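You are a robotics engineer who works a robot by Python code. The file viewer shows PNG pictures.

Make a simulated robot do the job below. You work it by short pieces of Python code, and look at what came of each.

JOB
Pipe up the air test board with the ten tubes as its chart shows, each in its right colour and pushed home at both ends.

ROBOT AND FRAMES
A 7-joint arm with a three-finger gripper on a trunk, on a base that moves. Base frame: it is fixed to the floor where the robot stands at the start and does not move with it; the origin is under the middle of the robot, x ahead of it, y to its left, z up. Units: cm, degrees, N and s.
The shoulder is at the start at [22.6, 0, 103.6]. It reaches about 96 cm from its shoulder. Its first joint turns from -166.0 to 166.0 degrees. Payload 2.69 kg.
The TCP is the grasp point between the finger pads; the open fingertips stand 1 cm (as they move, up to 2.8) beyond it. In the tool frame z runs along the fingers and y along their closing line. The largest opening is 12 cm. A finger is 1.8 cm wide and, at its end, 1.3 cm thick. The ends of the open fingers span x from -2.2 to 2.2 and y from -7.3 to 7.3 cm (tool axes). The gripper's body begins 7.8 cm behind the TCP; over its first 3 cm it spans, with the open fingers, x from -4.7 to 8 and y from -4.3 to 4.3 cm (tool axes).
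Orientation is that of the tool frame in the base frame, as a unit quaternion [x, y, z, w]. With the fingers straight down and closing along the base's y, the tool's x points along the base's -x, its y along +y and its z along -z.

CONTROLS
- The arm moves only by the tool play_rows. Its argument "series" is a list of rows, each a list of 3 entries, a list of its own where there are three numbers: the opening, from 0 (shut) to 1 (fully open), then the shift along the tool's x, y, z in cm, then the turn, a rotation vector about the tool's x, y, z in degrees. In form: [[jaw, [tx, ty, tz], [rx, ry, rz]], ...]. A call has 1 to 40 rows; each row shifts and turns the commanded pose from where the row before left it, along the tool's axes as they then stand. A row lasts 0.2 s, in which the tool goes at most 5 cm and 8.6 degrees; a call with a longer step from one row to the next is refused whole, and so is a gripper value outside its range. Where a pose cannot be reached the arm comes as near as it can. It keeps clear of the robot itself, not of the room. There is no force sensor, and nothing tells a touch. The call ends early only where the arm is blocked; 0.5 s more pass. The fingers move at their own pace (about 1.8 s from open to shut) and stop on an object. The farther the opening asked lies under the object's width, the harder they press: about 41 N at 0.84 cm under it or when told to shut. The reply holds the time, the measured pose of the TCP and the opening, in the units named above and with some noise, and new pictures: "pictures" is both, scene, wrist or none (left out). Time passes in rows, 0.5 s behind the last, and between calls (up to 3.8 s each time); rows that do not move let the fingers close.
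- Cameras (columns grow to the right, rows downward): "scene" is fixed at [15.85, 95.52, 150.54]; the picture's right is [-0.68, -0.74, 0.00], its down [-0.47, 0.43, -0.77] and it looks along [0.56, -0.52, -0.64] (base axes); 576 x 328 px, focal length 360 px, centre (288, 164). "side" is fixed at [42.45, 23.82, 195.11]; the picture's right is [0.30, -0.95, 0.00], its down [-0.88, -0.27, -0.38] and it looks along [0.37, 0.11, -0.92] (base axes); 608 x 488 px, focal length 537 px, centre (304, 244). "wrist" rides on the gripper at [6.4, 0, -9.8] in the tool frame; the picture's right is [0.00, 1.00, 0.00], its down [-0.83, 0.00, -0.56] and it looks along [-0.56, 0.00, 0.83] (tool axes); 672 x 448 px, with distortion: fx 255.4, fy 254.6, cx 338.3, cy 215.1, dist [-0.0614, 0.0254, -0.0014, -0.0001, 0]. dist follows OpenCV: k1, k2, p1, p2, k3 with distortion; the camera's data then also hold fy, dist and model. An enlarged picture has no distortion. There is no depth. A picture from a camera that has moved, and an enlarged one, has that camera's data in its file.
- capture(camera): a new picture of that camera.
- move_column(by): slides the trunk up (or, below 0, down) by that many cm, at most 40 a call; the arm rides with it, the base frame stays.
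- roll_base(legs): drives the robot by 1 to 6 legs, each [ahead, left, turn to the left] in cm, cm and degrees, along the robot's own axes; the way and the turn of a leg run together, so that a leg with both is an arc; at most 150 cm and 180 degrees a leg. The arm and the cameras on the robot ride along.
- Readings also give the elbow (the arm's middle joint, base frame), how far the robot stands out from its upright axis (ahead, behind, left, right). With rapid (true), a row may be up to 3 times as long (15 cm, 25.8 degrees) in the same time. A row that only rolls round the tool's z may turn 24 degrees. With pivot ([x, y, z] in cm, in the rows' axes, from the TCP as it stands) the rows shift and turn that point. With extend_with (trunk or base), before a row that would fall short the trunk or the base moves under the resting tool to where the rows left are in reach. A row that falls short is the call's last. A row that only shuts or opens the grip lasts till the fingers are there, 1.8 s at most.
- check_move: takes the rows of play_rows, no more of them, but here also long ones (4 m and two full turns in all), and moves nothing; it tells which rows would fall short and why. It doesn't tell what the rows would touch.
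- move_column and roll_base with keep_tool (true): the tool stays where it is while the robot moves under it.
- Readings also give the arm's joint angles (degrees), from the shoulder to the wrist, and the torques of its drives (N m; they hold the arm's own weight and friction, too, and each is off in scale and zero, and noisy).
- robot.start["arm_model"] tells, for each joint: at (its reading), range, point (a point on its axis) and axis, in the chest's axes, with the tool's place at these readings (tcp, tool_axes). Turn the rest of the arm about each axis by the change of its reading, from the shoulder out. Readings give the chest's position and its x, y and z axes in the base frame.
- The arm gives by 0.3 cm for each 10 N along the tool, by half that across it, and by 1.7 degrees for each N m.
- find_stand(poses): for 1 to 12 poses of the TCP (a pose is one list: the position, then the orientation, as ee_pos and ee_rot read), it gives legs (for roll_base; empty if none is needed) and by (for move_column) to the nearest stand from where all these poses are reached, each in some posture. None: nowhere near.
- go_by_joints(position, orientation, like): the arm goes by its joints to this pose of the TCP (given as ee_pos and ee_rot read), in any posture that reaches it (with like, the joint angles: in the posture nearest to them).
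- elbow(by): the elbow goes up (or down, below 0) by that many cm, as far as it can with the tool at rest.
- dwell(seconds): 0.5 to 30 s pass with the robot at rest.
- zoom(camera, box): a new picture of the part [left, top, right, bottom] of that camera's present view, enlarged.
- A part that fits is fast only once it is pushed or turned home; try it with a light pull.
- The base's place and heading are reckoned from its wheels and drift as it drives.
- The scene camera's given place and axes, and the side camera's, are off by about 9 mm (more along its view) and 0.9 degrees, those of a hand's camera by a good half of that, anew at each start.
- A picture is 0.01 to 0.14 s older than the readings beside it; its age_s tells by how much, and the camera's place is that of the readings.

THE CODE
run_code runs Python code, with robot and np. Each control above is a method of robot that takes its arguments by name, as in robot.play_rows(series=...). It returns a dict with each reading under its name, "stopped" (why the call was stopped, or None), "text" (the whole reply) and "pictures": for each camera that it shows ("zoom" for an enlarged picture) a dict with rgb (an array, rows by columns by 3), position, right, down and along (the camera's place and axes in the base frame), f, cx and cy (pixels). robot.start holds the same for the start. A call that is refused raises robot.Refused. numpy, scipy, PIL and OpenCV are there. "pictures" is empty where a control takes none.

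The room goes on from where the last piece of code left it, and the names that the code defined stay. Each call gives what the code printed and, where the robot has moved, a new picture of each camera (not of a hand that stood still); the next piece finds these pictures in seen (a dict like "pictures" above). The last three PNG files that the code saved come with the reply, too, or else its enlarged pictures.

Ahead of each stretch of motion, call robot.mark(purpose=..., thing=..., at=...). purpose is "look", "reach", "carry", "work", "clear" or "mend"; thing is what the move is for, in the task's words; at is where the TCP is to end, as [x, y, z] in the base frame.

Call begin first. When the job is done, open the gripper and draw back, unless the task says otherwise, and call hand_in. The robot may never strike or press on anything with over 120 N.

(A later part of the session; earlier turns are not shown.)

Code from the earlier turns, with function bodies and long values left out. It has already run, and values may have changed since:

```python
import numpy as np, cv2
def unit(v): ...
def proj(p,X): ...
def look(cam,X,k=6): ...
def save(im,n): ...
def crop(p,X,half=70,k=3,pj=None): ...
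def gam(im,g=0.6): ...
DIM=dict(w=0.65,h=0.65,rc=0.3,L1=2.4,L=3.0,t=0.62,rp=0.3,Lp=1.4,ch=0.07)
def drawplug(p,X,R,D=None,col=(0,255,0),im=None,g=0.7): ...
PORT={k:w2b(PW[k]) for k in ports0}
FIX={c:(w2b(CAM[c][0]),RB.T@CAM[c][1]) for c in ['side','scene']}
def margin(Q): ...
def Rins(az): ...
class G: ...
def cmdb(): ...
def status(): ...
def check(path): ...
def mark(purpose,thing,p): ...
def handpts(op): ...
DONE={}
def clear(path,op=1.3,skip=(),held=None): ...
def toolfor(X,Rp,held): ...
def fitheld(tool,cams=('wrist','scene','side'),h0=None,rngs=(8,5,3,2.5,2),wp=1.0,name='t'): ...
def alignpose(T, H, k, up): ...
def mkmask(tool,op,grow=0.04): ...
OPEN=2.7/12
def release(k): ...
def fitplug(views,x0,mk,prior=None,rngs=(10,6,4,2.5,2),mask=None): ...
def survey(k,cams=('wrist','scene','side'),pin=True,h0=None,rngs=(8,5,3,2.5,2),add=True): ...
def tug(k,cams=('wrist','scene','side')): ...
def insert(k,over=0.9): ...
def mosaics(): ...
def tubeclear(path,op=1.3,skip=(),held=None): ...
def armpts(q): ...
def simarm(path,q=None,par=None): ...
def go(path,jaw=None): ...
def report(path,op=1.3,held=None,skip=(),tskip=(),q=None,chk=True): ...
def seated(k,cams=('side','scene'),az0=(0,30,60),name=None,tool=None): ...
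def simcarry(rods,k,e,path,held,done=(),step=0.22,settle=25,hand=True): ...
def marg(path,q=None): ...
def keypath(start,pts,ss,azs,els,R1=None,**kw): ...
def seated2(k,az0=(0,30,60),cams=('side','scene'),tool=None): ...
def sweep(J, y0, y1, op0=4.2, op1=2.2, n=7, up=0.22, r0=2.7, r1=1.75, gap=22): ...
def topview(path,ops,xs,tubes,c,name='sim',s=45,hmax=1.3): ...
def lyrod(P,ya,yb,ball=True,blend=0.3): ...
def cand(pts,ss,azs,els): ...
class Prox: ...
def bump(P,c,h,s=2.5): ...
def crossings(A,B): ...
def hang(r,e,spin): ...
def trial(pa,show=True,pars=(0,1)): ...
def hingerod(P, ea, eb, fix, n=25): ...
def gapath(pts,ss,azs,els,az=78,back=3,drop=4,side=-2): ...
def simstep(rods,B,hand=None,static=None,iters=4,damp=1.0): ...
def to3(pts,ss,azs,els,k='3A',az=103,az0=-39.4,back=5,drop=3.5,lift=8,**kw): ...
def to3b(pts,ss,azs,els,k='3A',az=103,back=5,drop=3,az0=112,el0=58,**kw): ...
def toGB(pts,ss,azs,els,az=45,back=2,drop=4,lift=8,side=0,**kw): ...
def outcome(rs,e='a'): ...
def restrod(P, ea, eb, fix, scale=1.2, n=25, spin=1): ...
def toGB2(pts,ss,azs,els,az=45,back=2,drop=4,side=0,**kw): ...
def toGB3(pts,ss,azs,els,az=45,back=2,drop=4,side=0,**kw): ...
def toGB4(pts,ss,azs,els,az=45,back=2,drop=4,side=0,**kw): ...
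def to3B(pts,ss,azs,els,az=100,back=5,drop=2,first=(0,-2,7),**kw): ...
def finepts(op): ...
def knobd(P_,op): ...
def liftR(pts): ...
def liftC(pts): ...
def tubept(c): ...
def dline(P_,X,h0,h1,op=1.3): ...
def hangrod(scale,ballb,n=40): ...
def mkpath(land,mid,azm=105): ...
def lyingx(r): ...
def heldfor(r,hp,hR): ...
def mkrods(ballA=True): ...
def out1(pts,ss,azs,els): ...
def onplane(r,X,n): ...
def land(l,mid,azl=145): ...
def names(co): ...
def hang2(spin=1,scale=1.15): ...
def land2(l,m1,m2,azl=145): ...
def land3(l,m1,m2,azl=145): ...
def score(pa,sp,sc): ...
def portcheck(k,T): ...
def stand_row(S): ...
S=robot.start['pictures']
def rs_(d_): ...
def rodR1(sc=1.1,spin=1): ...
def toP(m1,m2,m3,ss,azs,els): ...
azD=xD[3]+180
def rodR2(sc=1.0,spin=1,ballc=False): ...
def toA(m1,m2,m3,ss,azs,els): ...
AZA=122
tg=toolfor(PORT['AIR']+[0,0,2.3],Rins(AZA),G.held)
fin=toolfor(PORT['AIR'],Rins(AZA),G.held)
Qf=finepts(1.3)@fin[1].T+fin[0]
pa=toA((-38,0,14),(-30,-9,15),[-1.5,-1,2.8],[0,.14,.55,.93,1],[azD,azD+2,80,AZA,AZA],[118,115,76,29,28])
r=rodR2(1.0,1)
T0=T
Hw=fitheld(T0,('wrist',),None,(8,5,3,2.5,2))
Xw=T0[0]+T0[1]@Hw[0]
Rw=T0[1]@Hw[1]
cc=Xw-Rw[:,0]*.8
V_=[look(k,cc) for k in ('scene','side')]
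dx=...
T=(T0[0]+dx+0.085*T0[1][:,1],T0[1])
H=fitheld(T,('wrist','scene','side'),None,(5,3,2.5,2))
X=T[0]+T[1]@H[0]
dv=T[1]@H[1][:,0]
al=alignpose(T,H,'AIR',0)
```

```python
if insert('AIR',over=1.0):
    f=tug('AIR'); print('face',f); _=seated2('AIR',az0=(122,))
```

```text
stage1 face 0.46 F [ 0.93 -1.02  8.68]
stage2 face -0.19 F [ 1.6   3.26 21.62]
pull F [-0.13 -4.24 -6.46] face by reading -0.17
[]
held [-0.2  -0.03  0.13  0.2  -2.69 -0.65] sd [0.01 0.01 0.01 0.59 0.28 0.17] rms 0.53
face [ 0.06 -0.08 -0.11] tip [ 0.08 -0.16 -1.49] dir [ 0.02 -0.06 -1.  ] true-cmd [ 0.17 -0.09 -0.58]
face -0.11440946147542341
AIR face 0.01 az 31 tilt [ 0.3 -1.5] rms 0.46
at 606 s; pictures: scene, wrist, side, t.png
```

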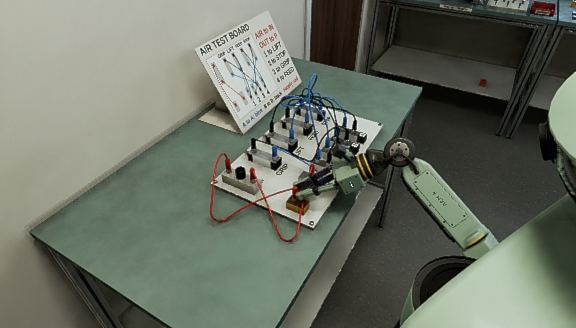

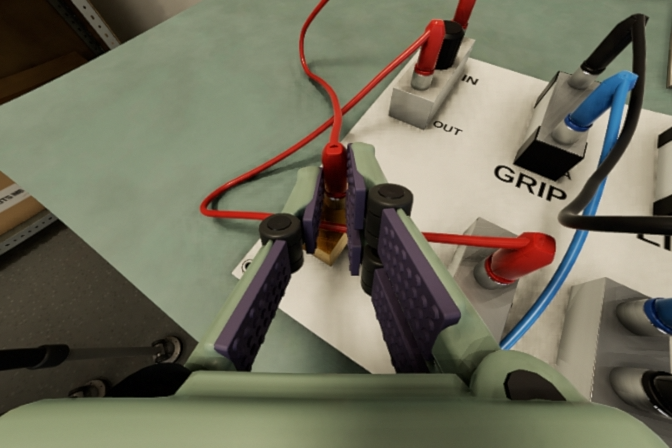

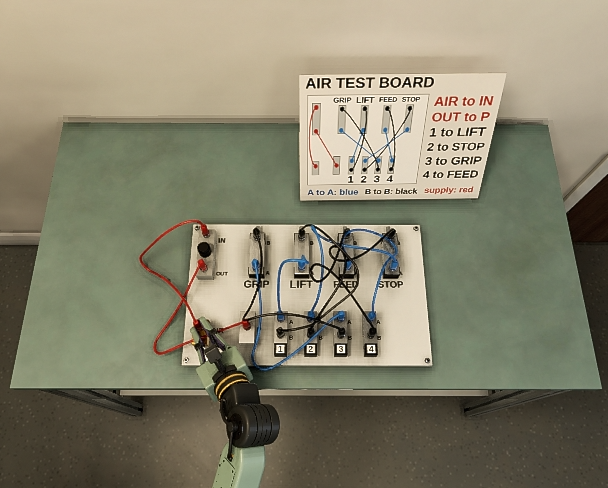

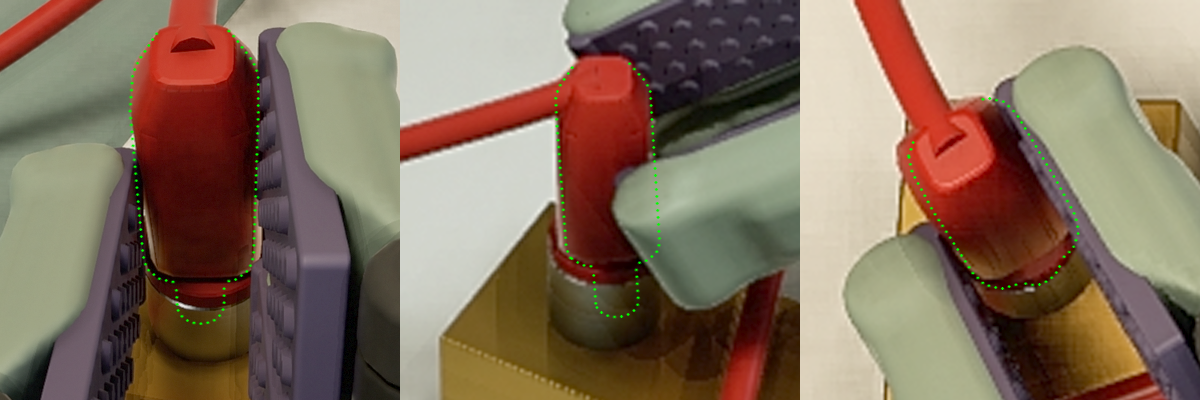

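```python
DONE['AIR']='R2'; release('AIR'); status(); print(FIX['scene'][0],FIX['side'][0])
st0=cmdb(); p0,R0=st0
def occl(q,P_):
    A=np.vstack([armpts(q),handpts(2.7)[::10]@P_[1].T+P_[0]]); rad=np.r_[[6.]*len(armpts(q)),[.5]*(len(A)-len(armpts(q)))]; out={}
    for cam in ('scene','side'):
        c=FIX[cam][0]; hid=[]
        for k,X in PORT.items():
            d_=unit(X+[0,0,1.5]-c); t=(A-c)@d_; dist=np.linalg.norm(A-c-np.outer(t,d_),axis=1)-rad
            if dist[t<np.linalg.norm(X-c)].min()<1: hid.append(k)
        out[cam]=hid
    return out
C={}
for nm,end,az,el in [('a',(-10,-28,20),122,28),('b',(-12,-26,28),122,28),('c',(-14,-24,36),122,30),('d',(-8,-30,26),115,28),('e',(-18,-22,42),125,30)]:
    pa=keypath(st0,[p0-R0[:,2]*4+[0,0,.5],p0-R0[:,2]*9+[0,0,2],end],[0,.3,1],[AZA,AZA,az],[28,28,el]); C[nm]=pa
    print(nm,len(pa),check(pa)); Q=simarm(pa,None,np.array([0.3,0.3,0.3,0,-9.])); print('   margin',margin(Q).min().round(0),Q[-1].round(0),occl(Q[-1],pa[-1]))
```

```text
t 606.4 tcp [-20.71 -10.99   8.02] err [0.   0.06 0.03] [-0.02 -0.27  0.01] open 2.69 q [ 91.  57. -71. 114. -70.  73. -44.] tau [ 0.42 11.5   6.47  4.17  1.34 -1.18 -0.29] stop None
[-78.38 -39.72  69.27] [ -1.79 -35.03 113.71]
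a 10 every row is in reach
   margin 21.0 [100.  70. -55.  98. -51.  94. -52.] {'scene': [], 'side': []}
b 11 every row is in reach
   margin 22.0 [ 96.  77. -49.  98. -46.  93. -44.] {'scene': [], 'side': []}
c 12 every row is in reach
   margin 22.0 [ 91.  87. -44.  94. -43.  93. -37.] {'scene': [], 'side': []}
d 12 every row is in reach
   margin 22.0 [101.  75. -50.  95. -49.  93. -46.] {'scene': [], 'side': []}
e 14 every row is in reach
   margin 23.0 [ 87.  93. -41.  91. -39.  92. -32.] {'scene': [], 'side': []}
at 606 s; pictures: scene, wrist, side
```

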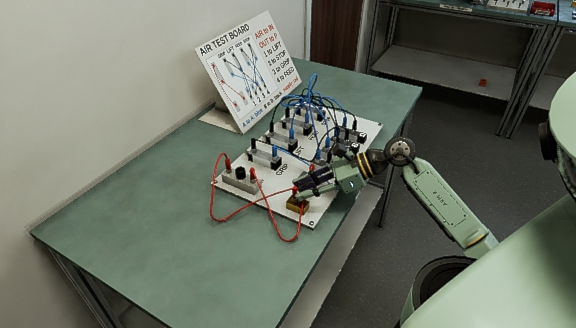

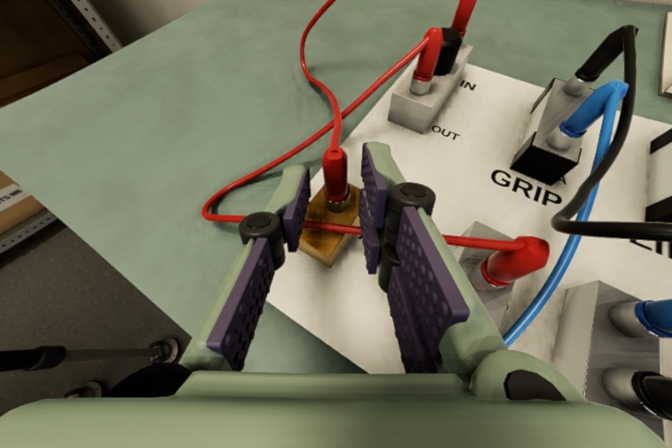

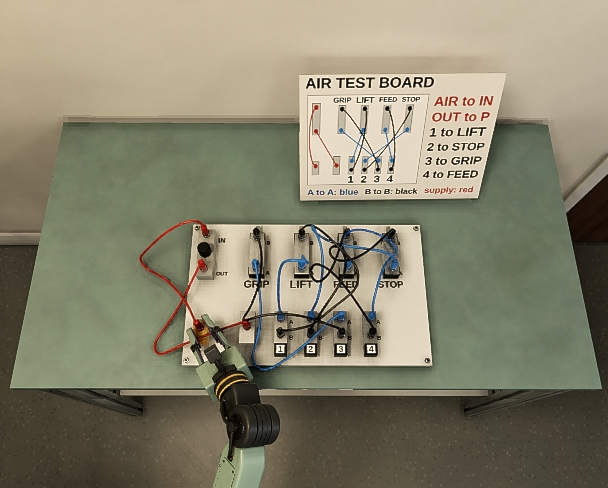

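```python
pa=keypath(st0,[p0-R0[:,2]*3+[0,0,2],p0-R0[:,2]*8+[0,0,5],(-12,-27,28)],[0,.3,1],[AZA,AZA,AZA],[28,28,28])
report(pa,2.7,skip=('AIR',)); n=len(pa)+1; jaw=np.r_[[OPEN]*5,[1.0]*(n-5)]
print('fully open:',[a for a,b in tubeclear(pa[5:],12)],[a for a,b in clear(pa[5:],12)])
assert 'every row' in check(pa)
mark('clear',G.thing,pa[-1][0]); go(pa,jaw)
order=['AIR','IN','OUT','P','1A','LA','1B','LB','2A','SA','2B','SB','3A','GA','3B','GB','4A','FA','4B','FB']
ims=[seated2(k) for k in order]
for j in range(2):
    row=[cv2.putText(cv2.resize(im,(150,300)).copy(),k,(4,20),0,.7,(255,255,0),2) for im,k in zip(ims[j*10:j*10+10],order[j*10:j*10+10])]
    ims.append(np.hstack(row))
save(np.vstack(ims[-2:]),'seated')
```

```text
rows 11 every row is in reach
 env 1.4airb 2.8 5.0 5.9 8.2 11.1 14.2 17.4 19.7 21.1 21.6
 tubes -0.1R1 -0.1R1 2.3 5.4 7.4 9.4 11.9 14.7 17.1 18.6 19.1
 arm to tubes 15.8 env (15.8, 'table') margin 21.0 q end [ 97.  76. -49.  98. -46.  94. -44.] elbow 16
 arm to tubes 15.8 env (15.8, 'table') margin 11.0 q end [ 86.  68. -34.  98. -56. 104. -35.] elbow 11
fully open: [6.3, 9.2, 12.0, 14.2, 15.6, 16.0] [9.55, 12.14, 15.02, 17.55, 19.11, 19.63]
t 608.9 tcp [-11.89 -27.14  28.  ] err [ 0.11 -0.14 -0.  ] [-0.28  0.23  0.05] open 11.96 q [ 96.  76. -48.  97. -47.  94. -43.] tau [-0.06 15.98  6.09  1.86  1.39 -1.13 -0.21] stop None
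swivel, elbow h [130.  15.]
AIR face -0.03 az 26 tilt [-1.  -2.1] rms 0.47
IN face -0.06 az 29 tilt [-1.2  0.3] rms 0.46
OUT face -0.02 az 35 tilt [-0.9  0.1] rms 0.46
P face -0.05 az 14 tilt [-1.4 -0.4] rms 0.46
1A face -0.05 az 19 tilt [-0.2 -1. ] rms 0.46
LA face -0.03 az 39 tilt [-1.7  0.1] rms 0.39
1B face -0.05 az 32 tilt [-0.  -0.3] rms 0.39
LB face -0.0 az 36 tilt [2.9 1.2] rms 0.43
2A face -0.07 az 21 tilt [-0.8  0.6] rms 0.48
SA face -0.05 az 2 tilt [ 0.1 -1.4] rms 0.43
2B face -0.19 az 18 tilt [-1.6  0.3] rms 0.5
SB face -0.03 az 53 tilt [ 1.  -1.1] rms 0.47
3A face -0.27 az 37 tilt [ 0.2 -2.1] rms 0.5
GA face -0.01 az 56 tilt [-1.   0.9] rms 0.41
3B face -0.04 az 11 tilt [ 0.1 -1.4] rms 0.5
GB face -0.02 az 38 tilt [0.3 0.1] rms 0.46
4A face -0.07 az 16 tilt [0.5 1.3] rms 0.43
FA face -0.02 az 31 tilt [-1.2 -2. ] rms 0.44
4B face -0.01 az 7 tilt [-0.1 -1.8] rms 0.41
FB face -0.02 az 10 tilt [ 0.3 -0.1] rms 0.46
at 609 s; pictures: scene, wrist, side, seated.png
```

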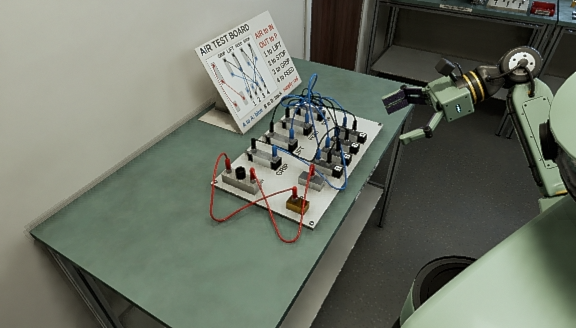

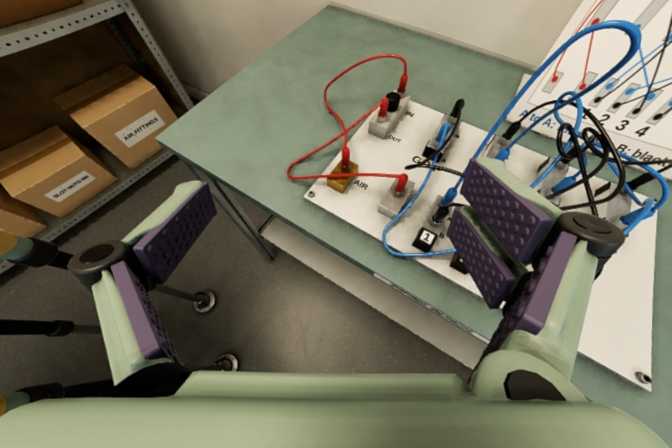

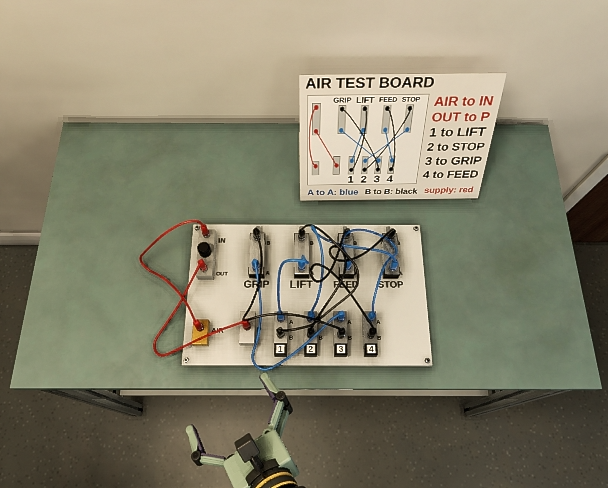

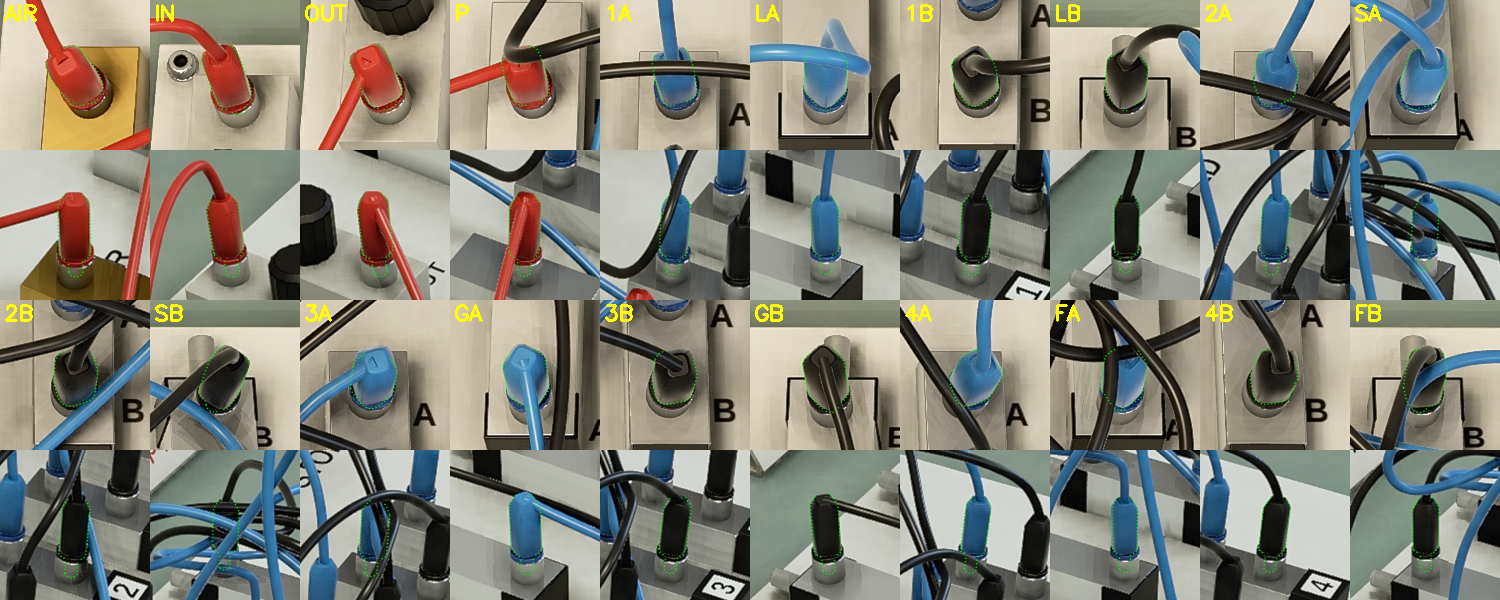

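```python
o=[]
for k,a_ in (('2B',18),('3A',37),('2A',21),('3B',11)):
    c_=PORT[k]+[0,0,1.4]; o.append(np.vstack([drawplug(crop(look(cam,c_),c_,60,3),PORT[k],Rins(a_),DIM) for cam in ('side','scene')]))
save(np.hstack(o),'a')
G.M=mosaics(); im=gam(G.M['side']['rgb'],.85); p_=proj(G.M['side'],np.array([[-36,-19,3.],[28,19,8.]])).astype(int); save(im[max(p_[1,1]-40,0):p_[0,1],p_[0,0]:p_[1,0]+20],'b')
s0=S['side']['rgb']; s1=robot.capture(camera='side')['pictures']['side']['rgb']; ch=look('side',np.array([19,30,12.]),2.6)['rgb']
save(np.hstack([s0,s1,gam(ch,.9)]),'c')
```

```text
at 609 s; pictures: a.png, b.png, c.png
```

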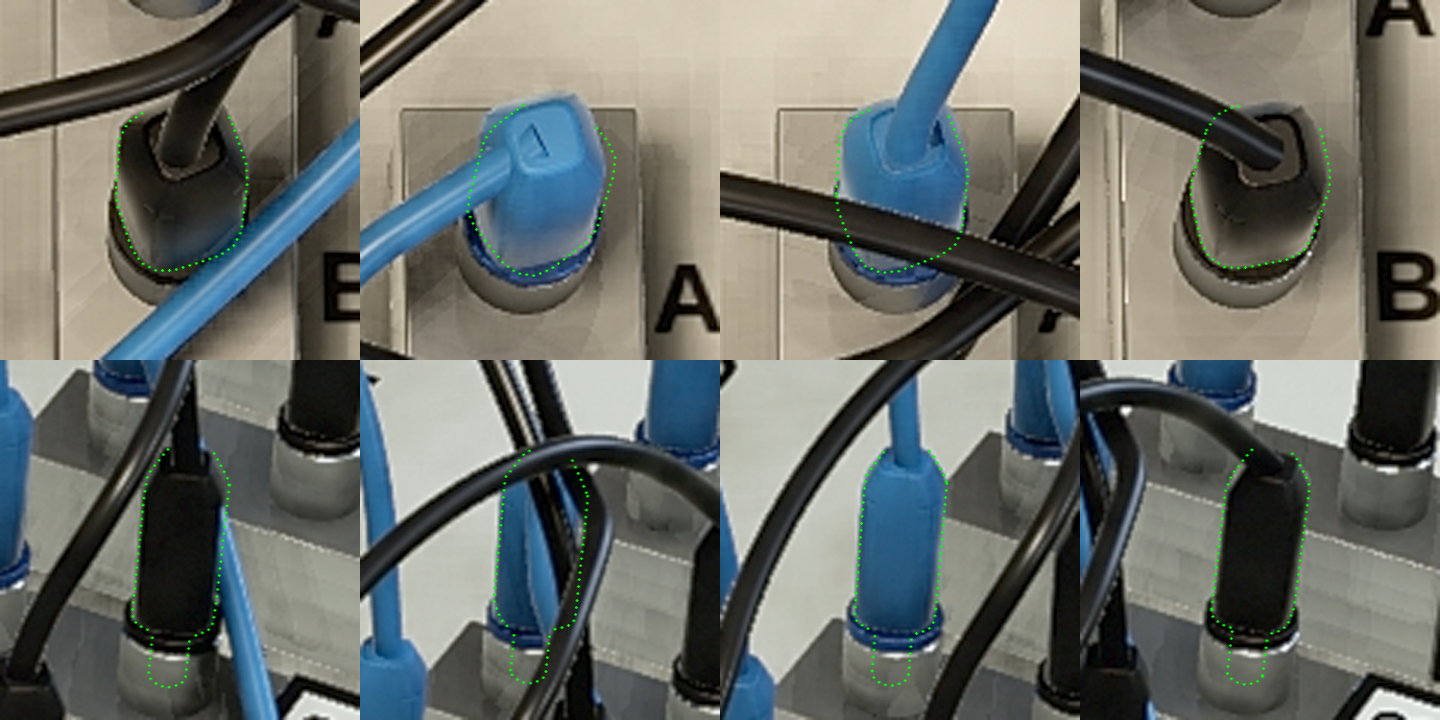

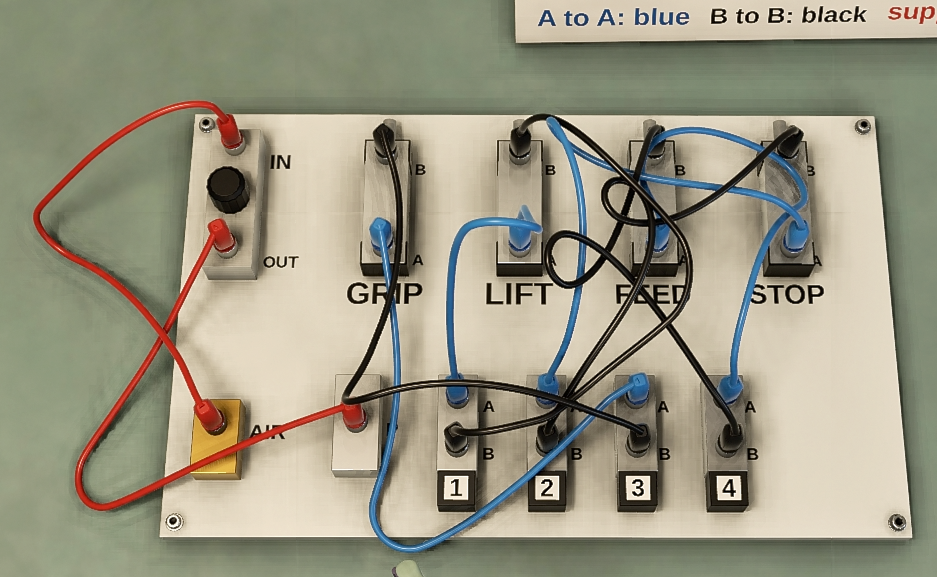

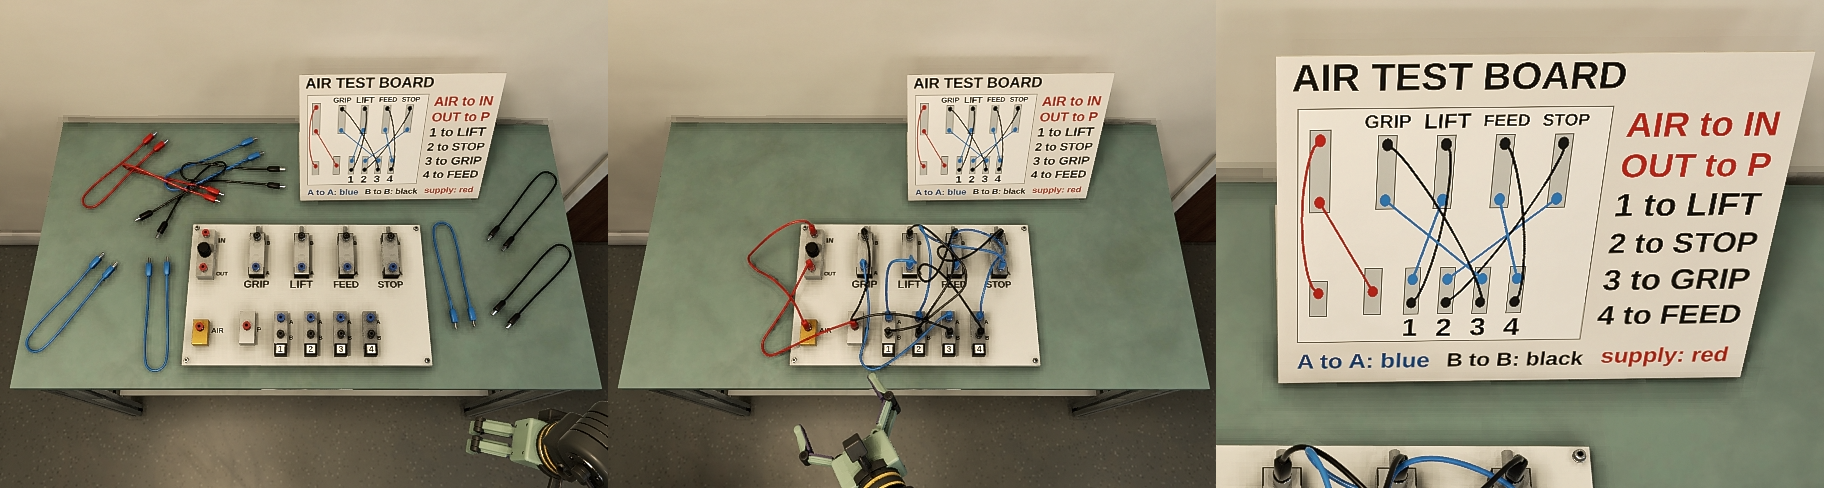

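```python
a1=seated('3A',cams=('side',),az0=(10,18,25)); a2=seated('3A',az0=(12,20))
c_=PORT['3A']+[0,0,1.4]; ref=np.vstack([drawplug(crop(look(cam,c_),c_,75,2),PORT['3A'],Rins(17),DIM) for cam in ('side','scene')])
save(np.hstack([cv2.resize(np.hstack([a2,ref]),None,fx=1.2,fy=1.2),cv2.resize(gam(crop(look('scene',PORT['3A']),PORT['3A'],40,6)['rgb'],.7),(720,720))]),'a')
```

```text
3A face -0.01 az 13 rms 0.57
3A face -0.04 az 7 rms 0.58
at 609 s; pictures: a.png
```

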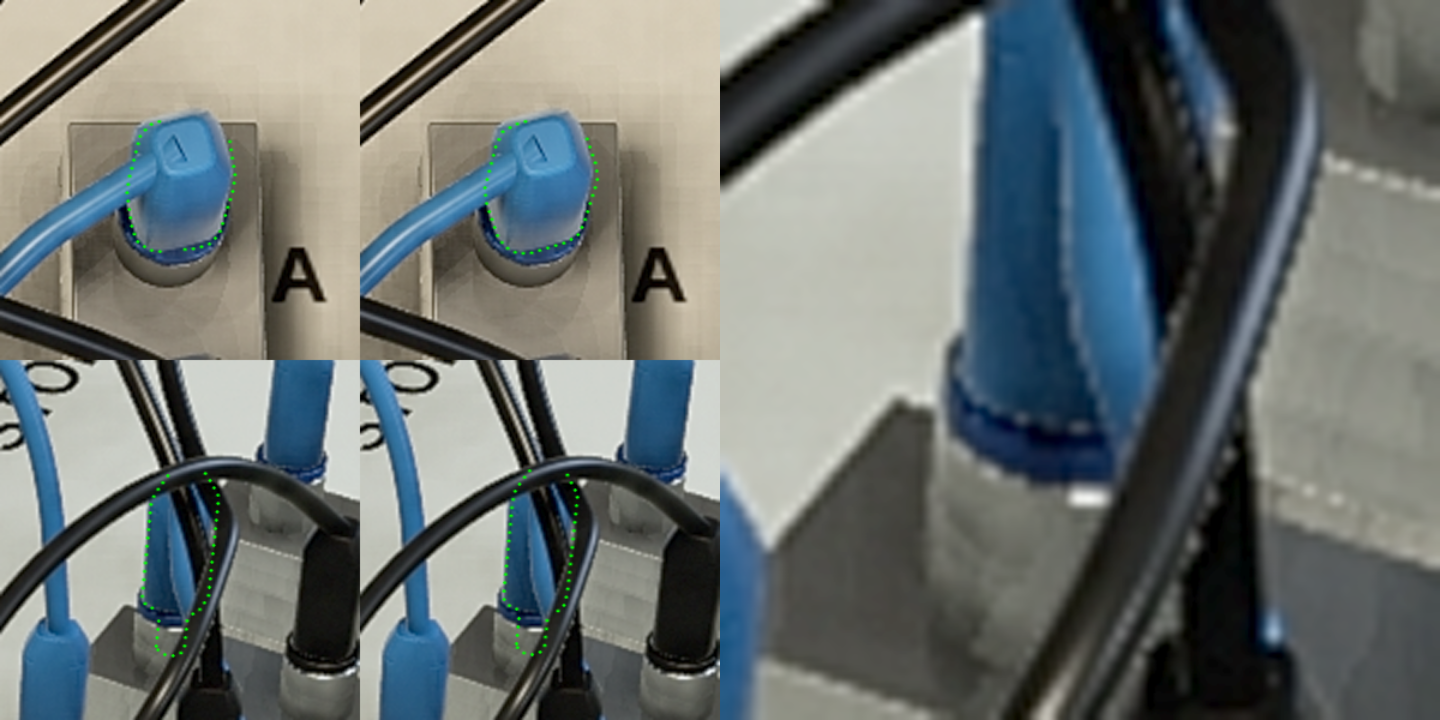

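Request:
hand_in()

```text
Handed in.
```

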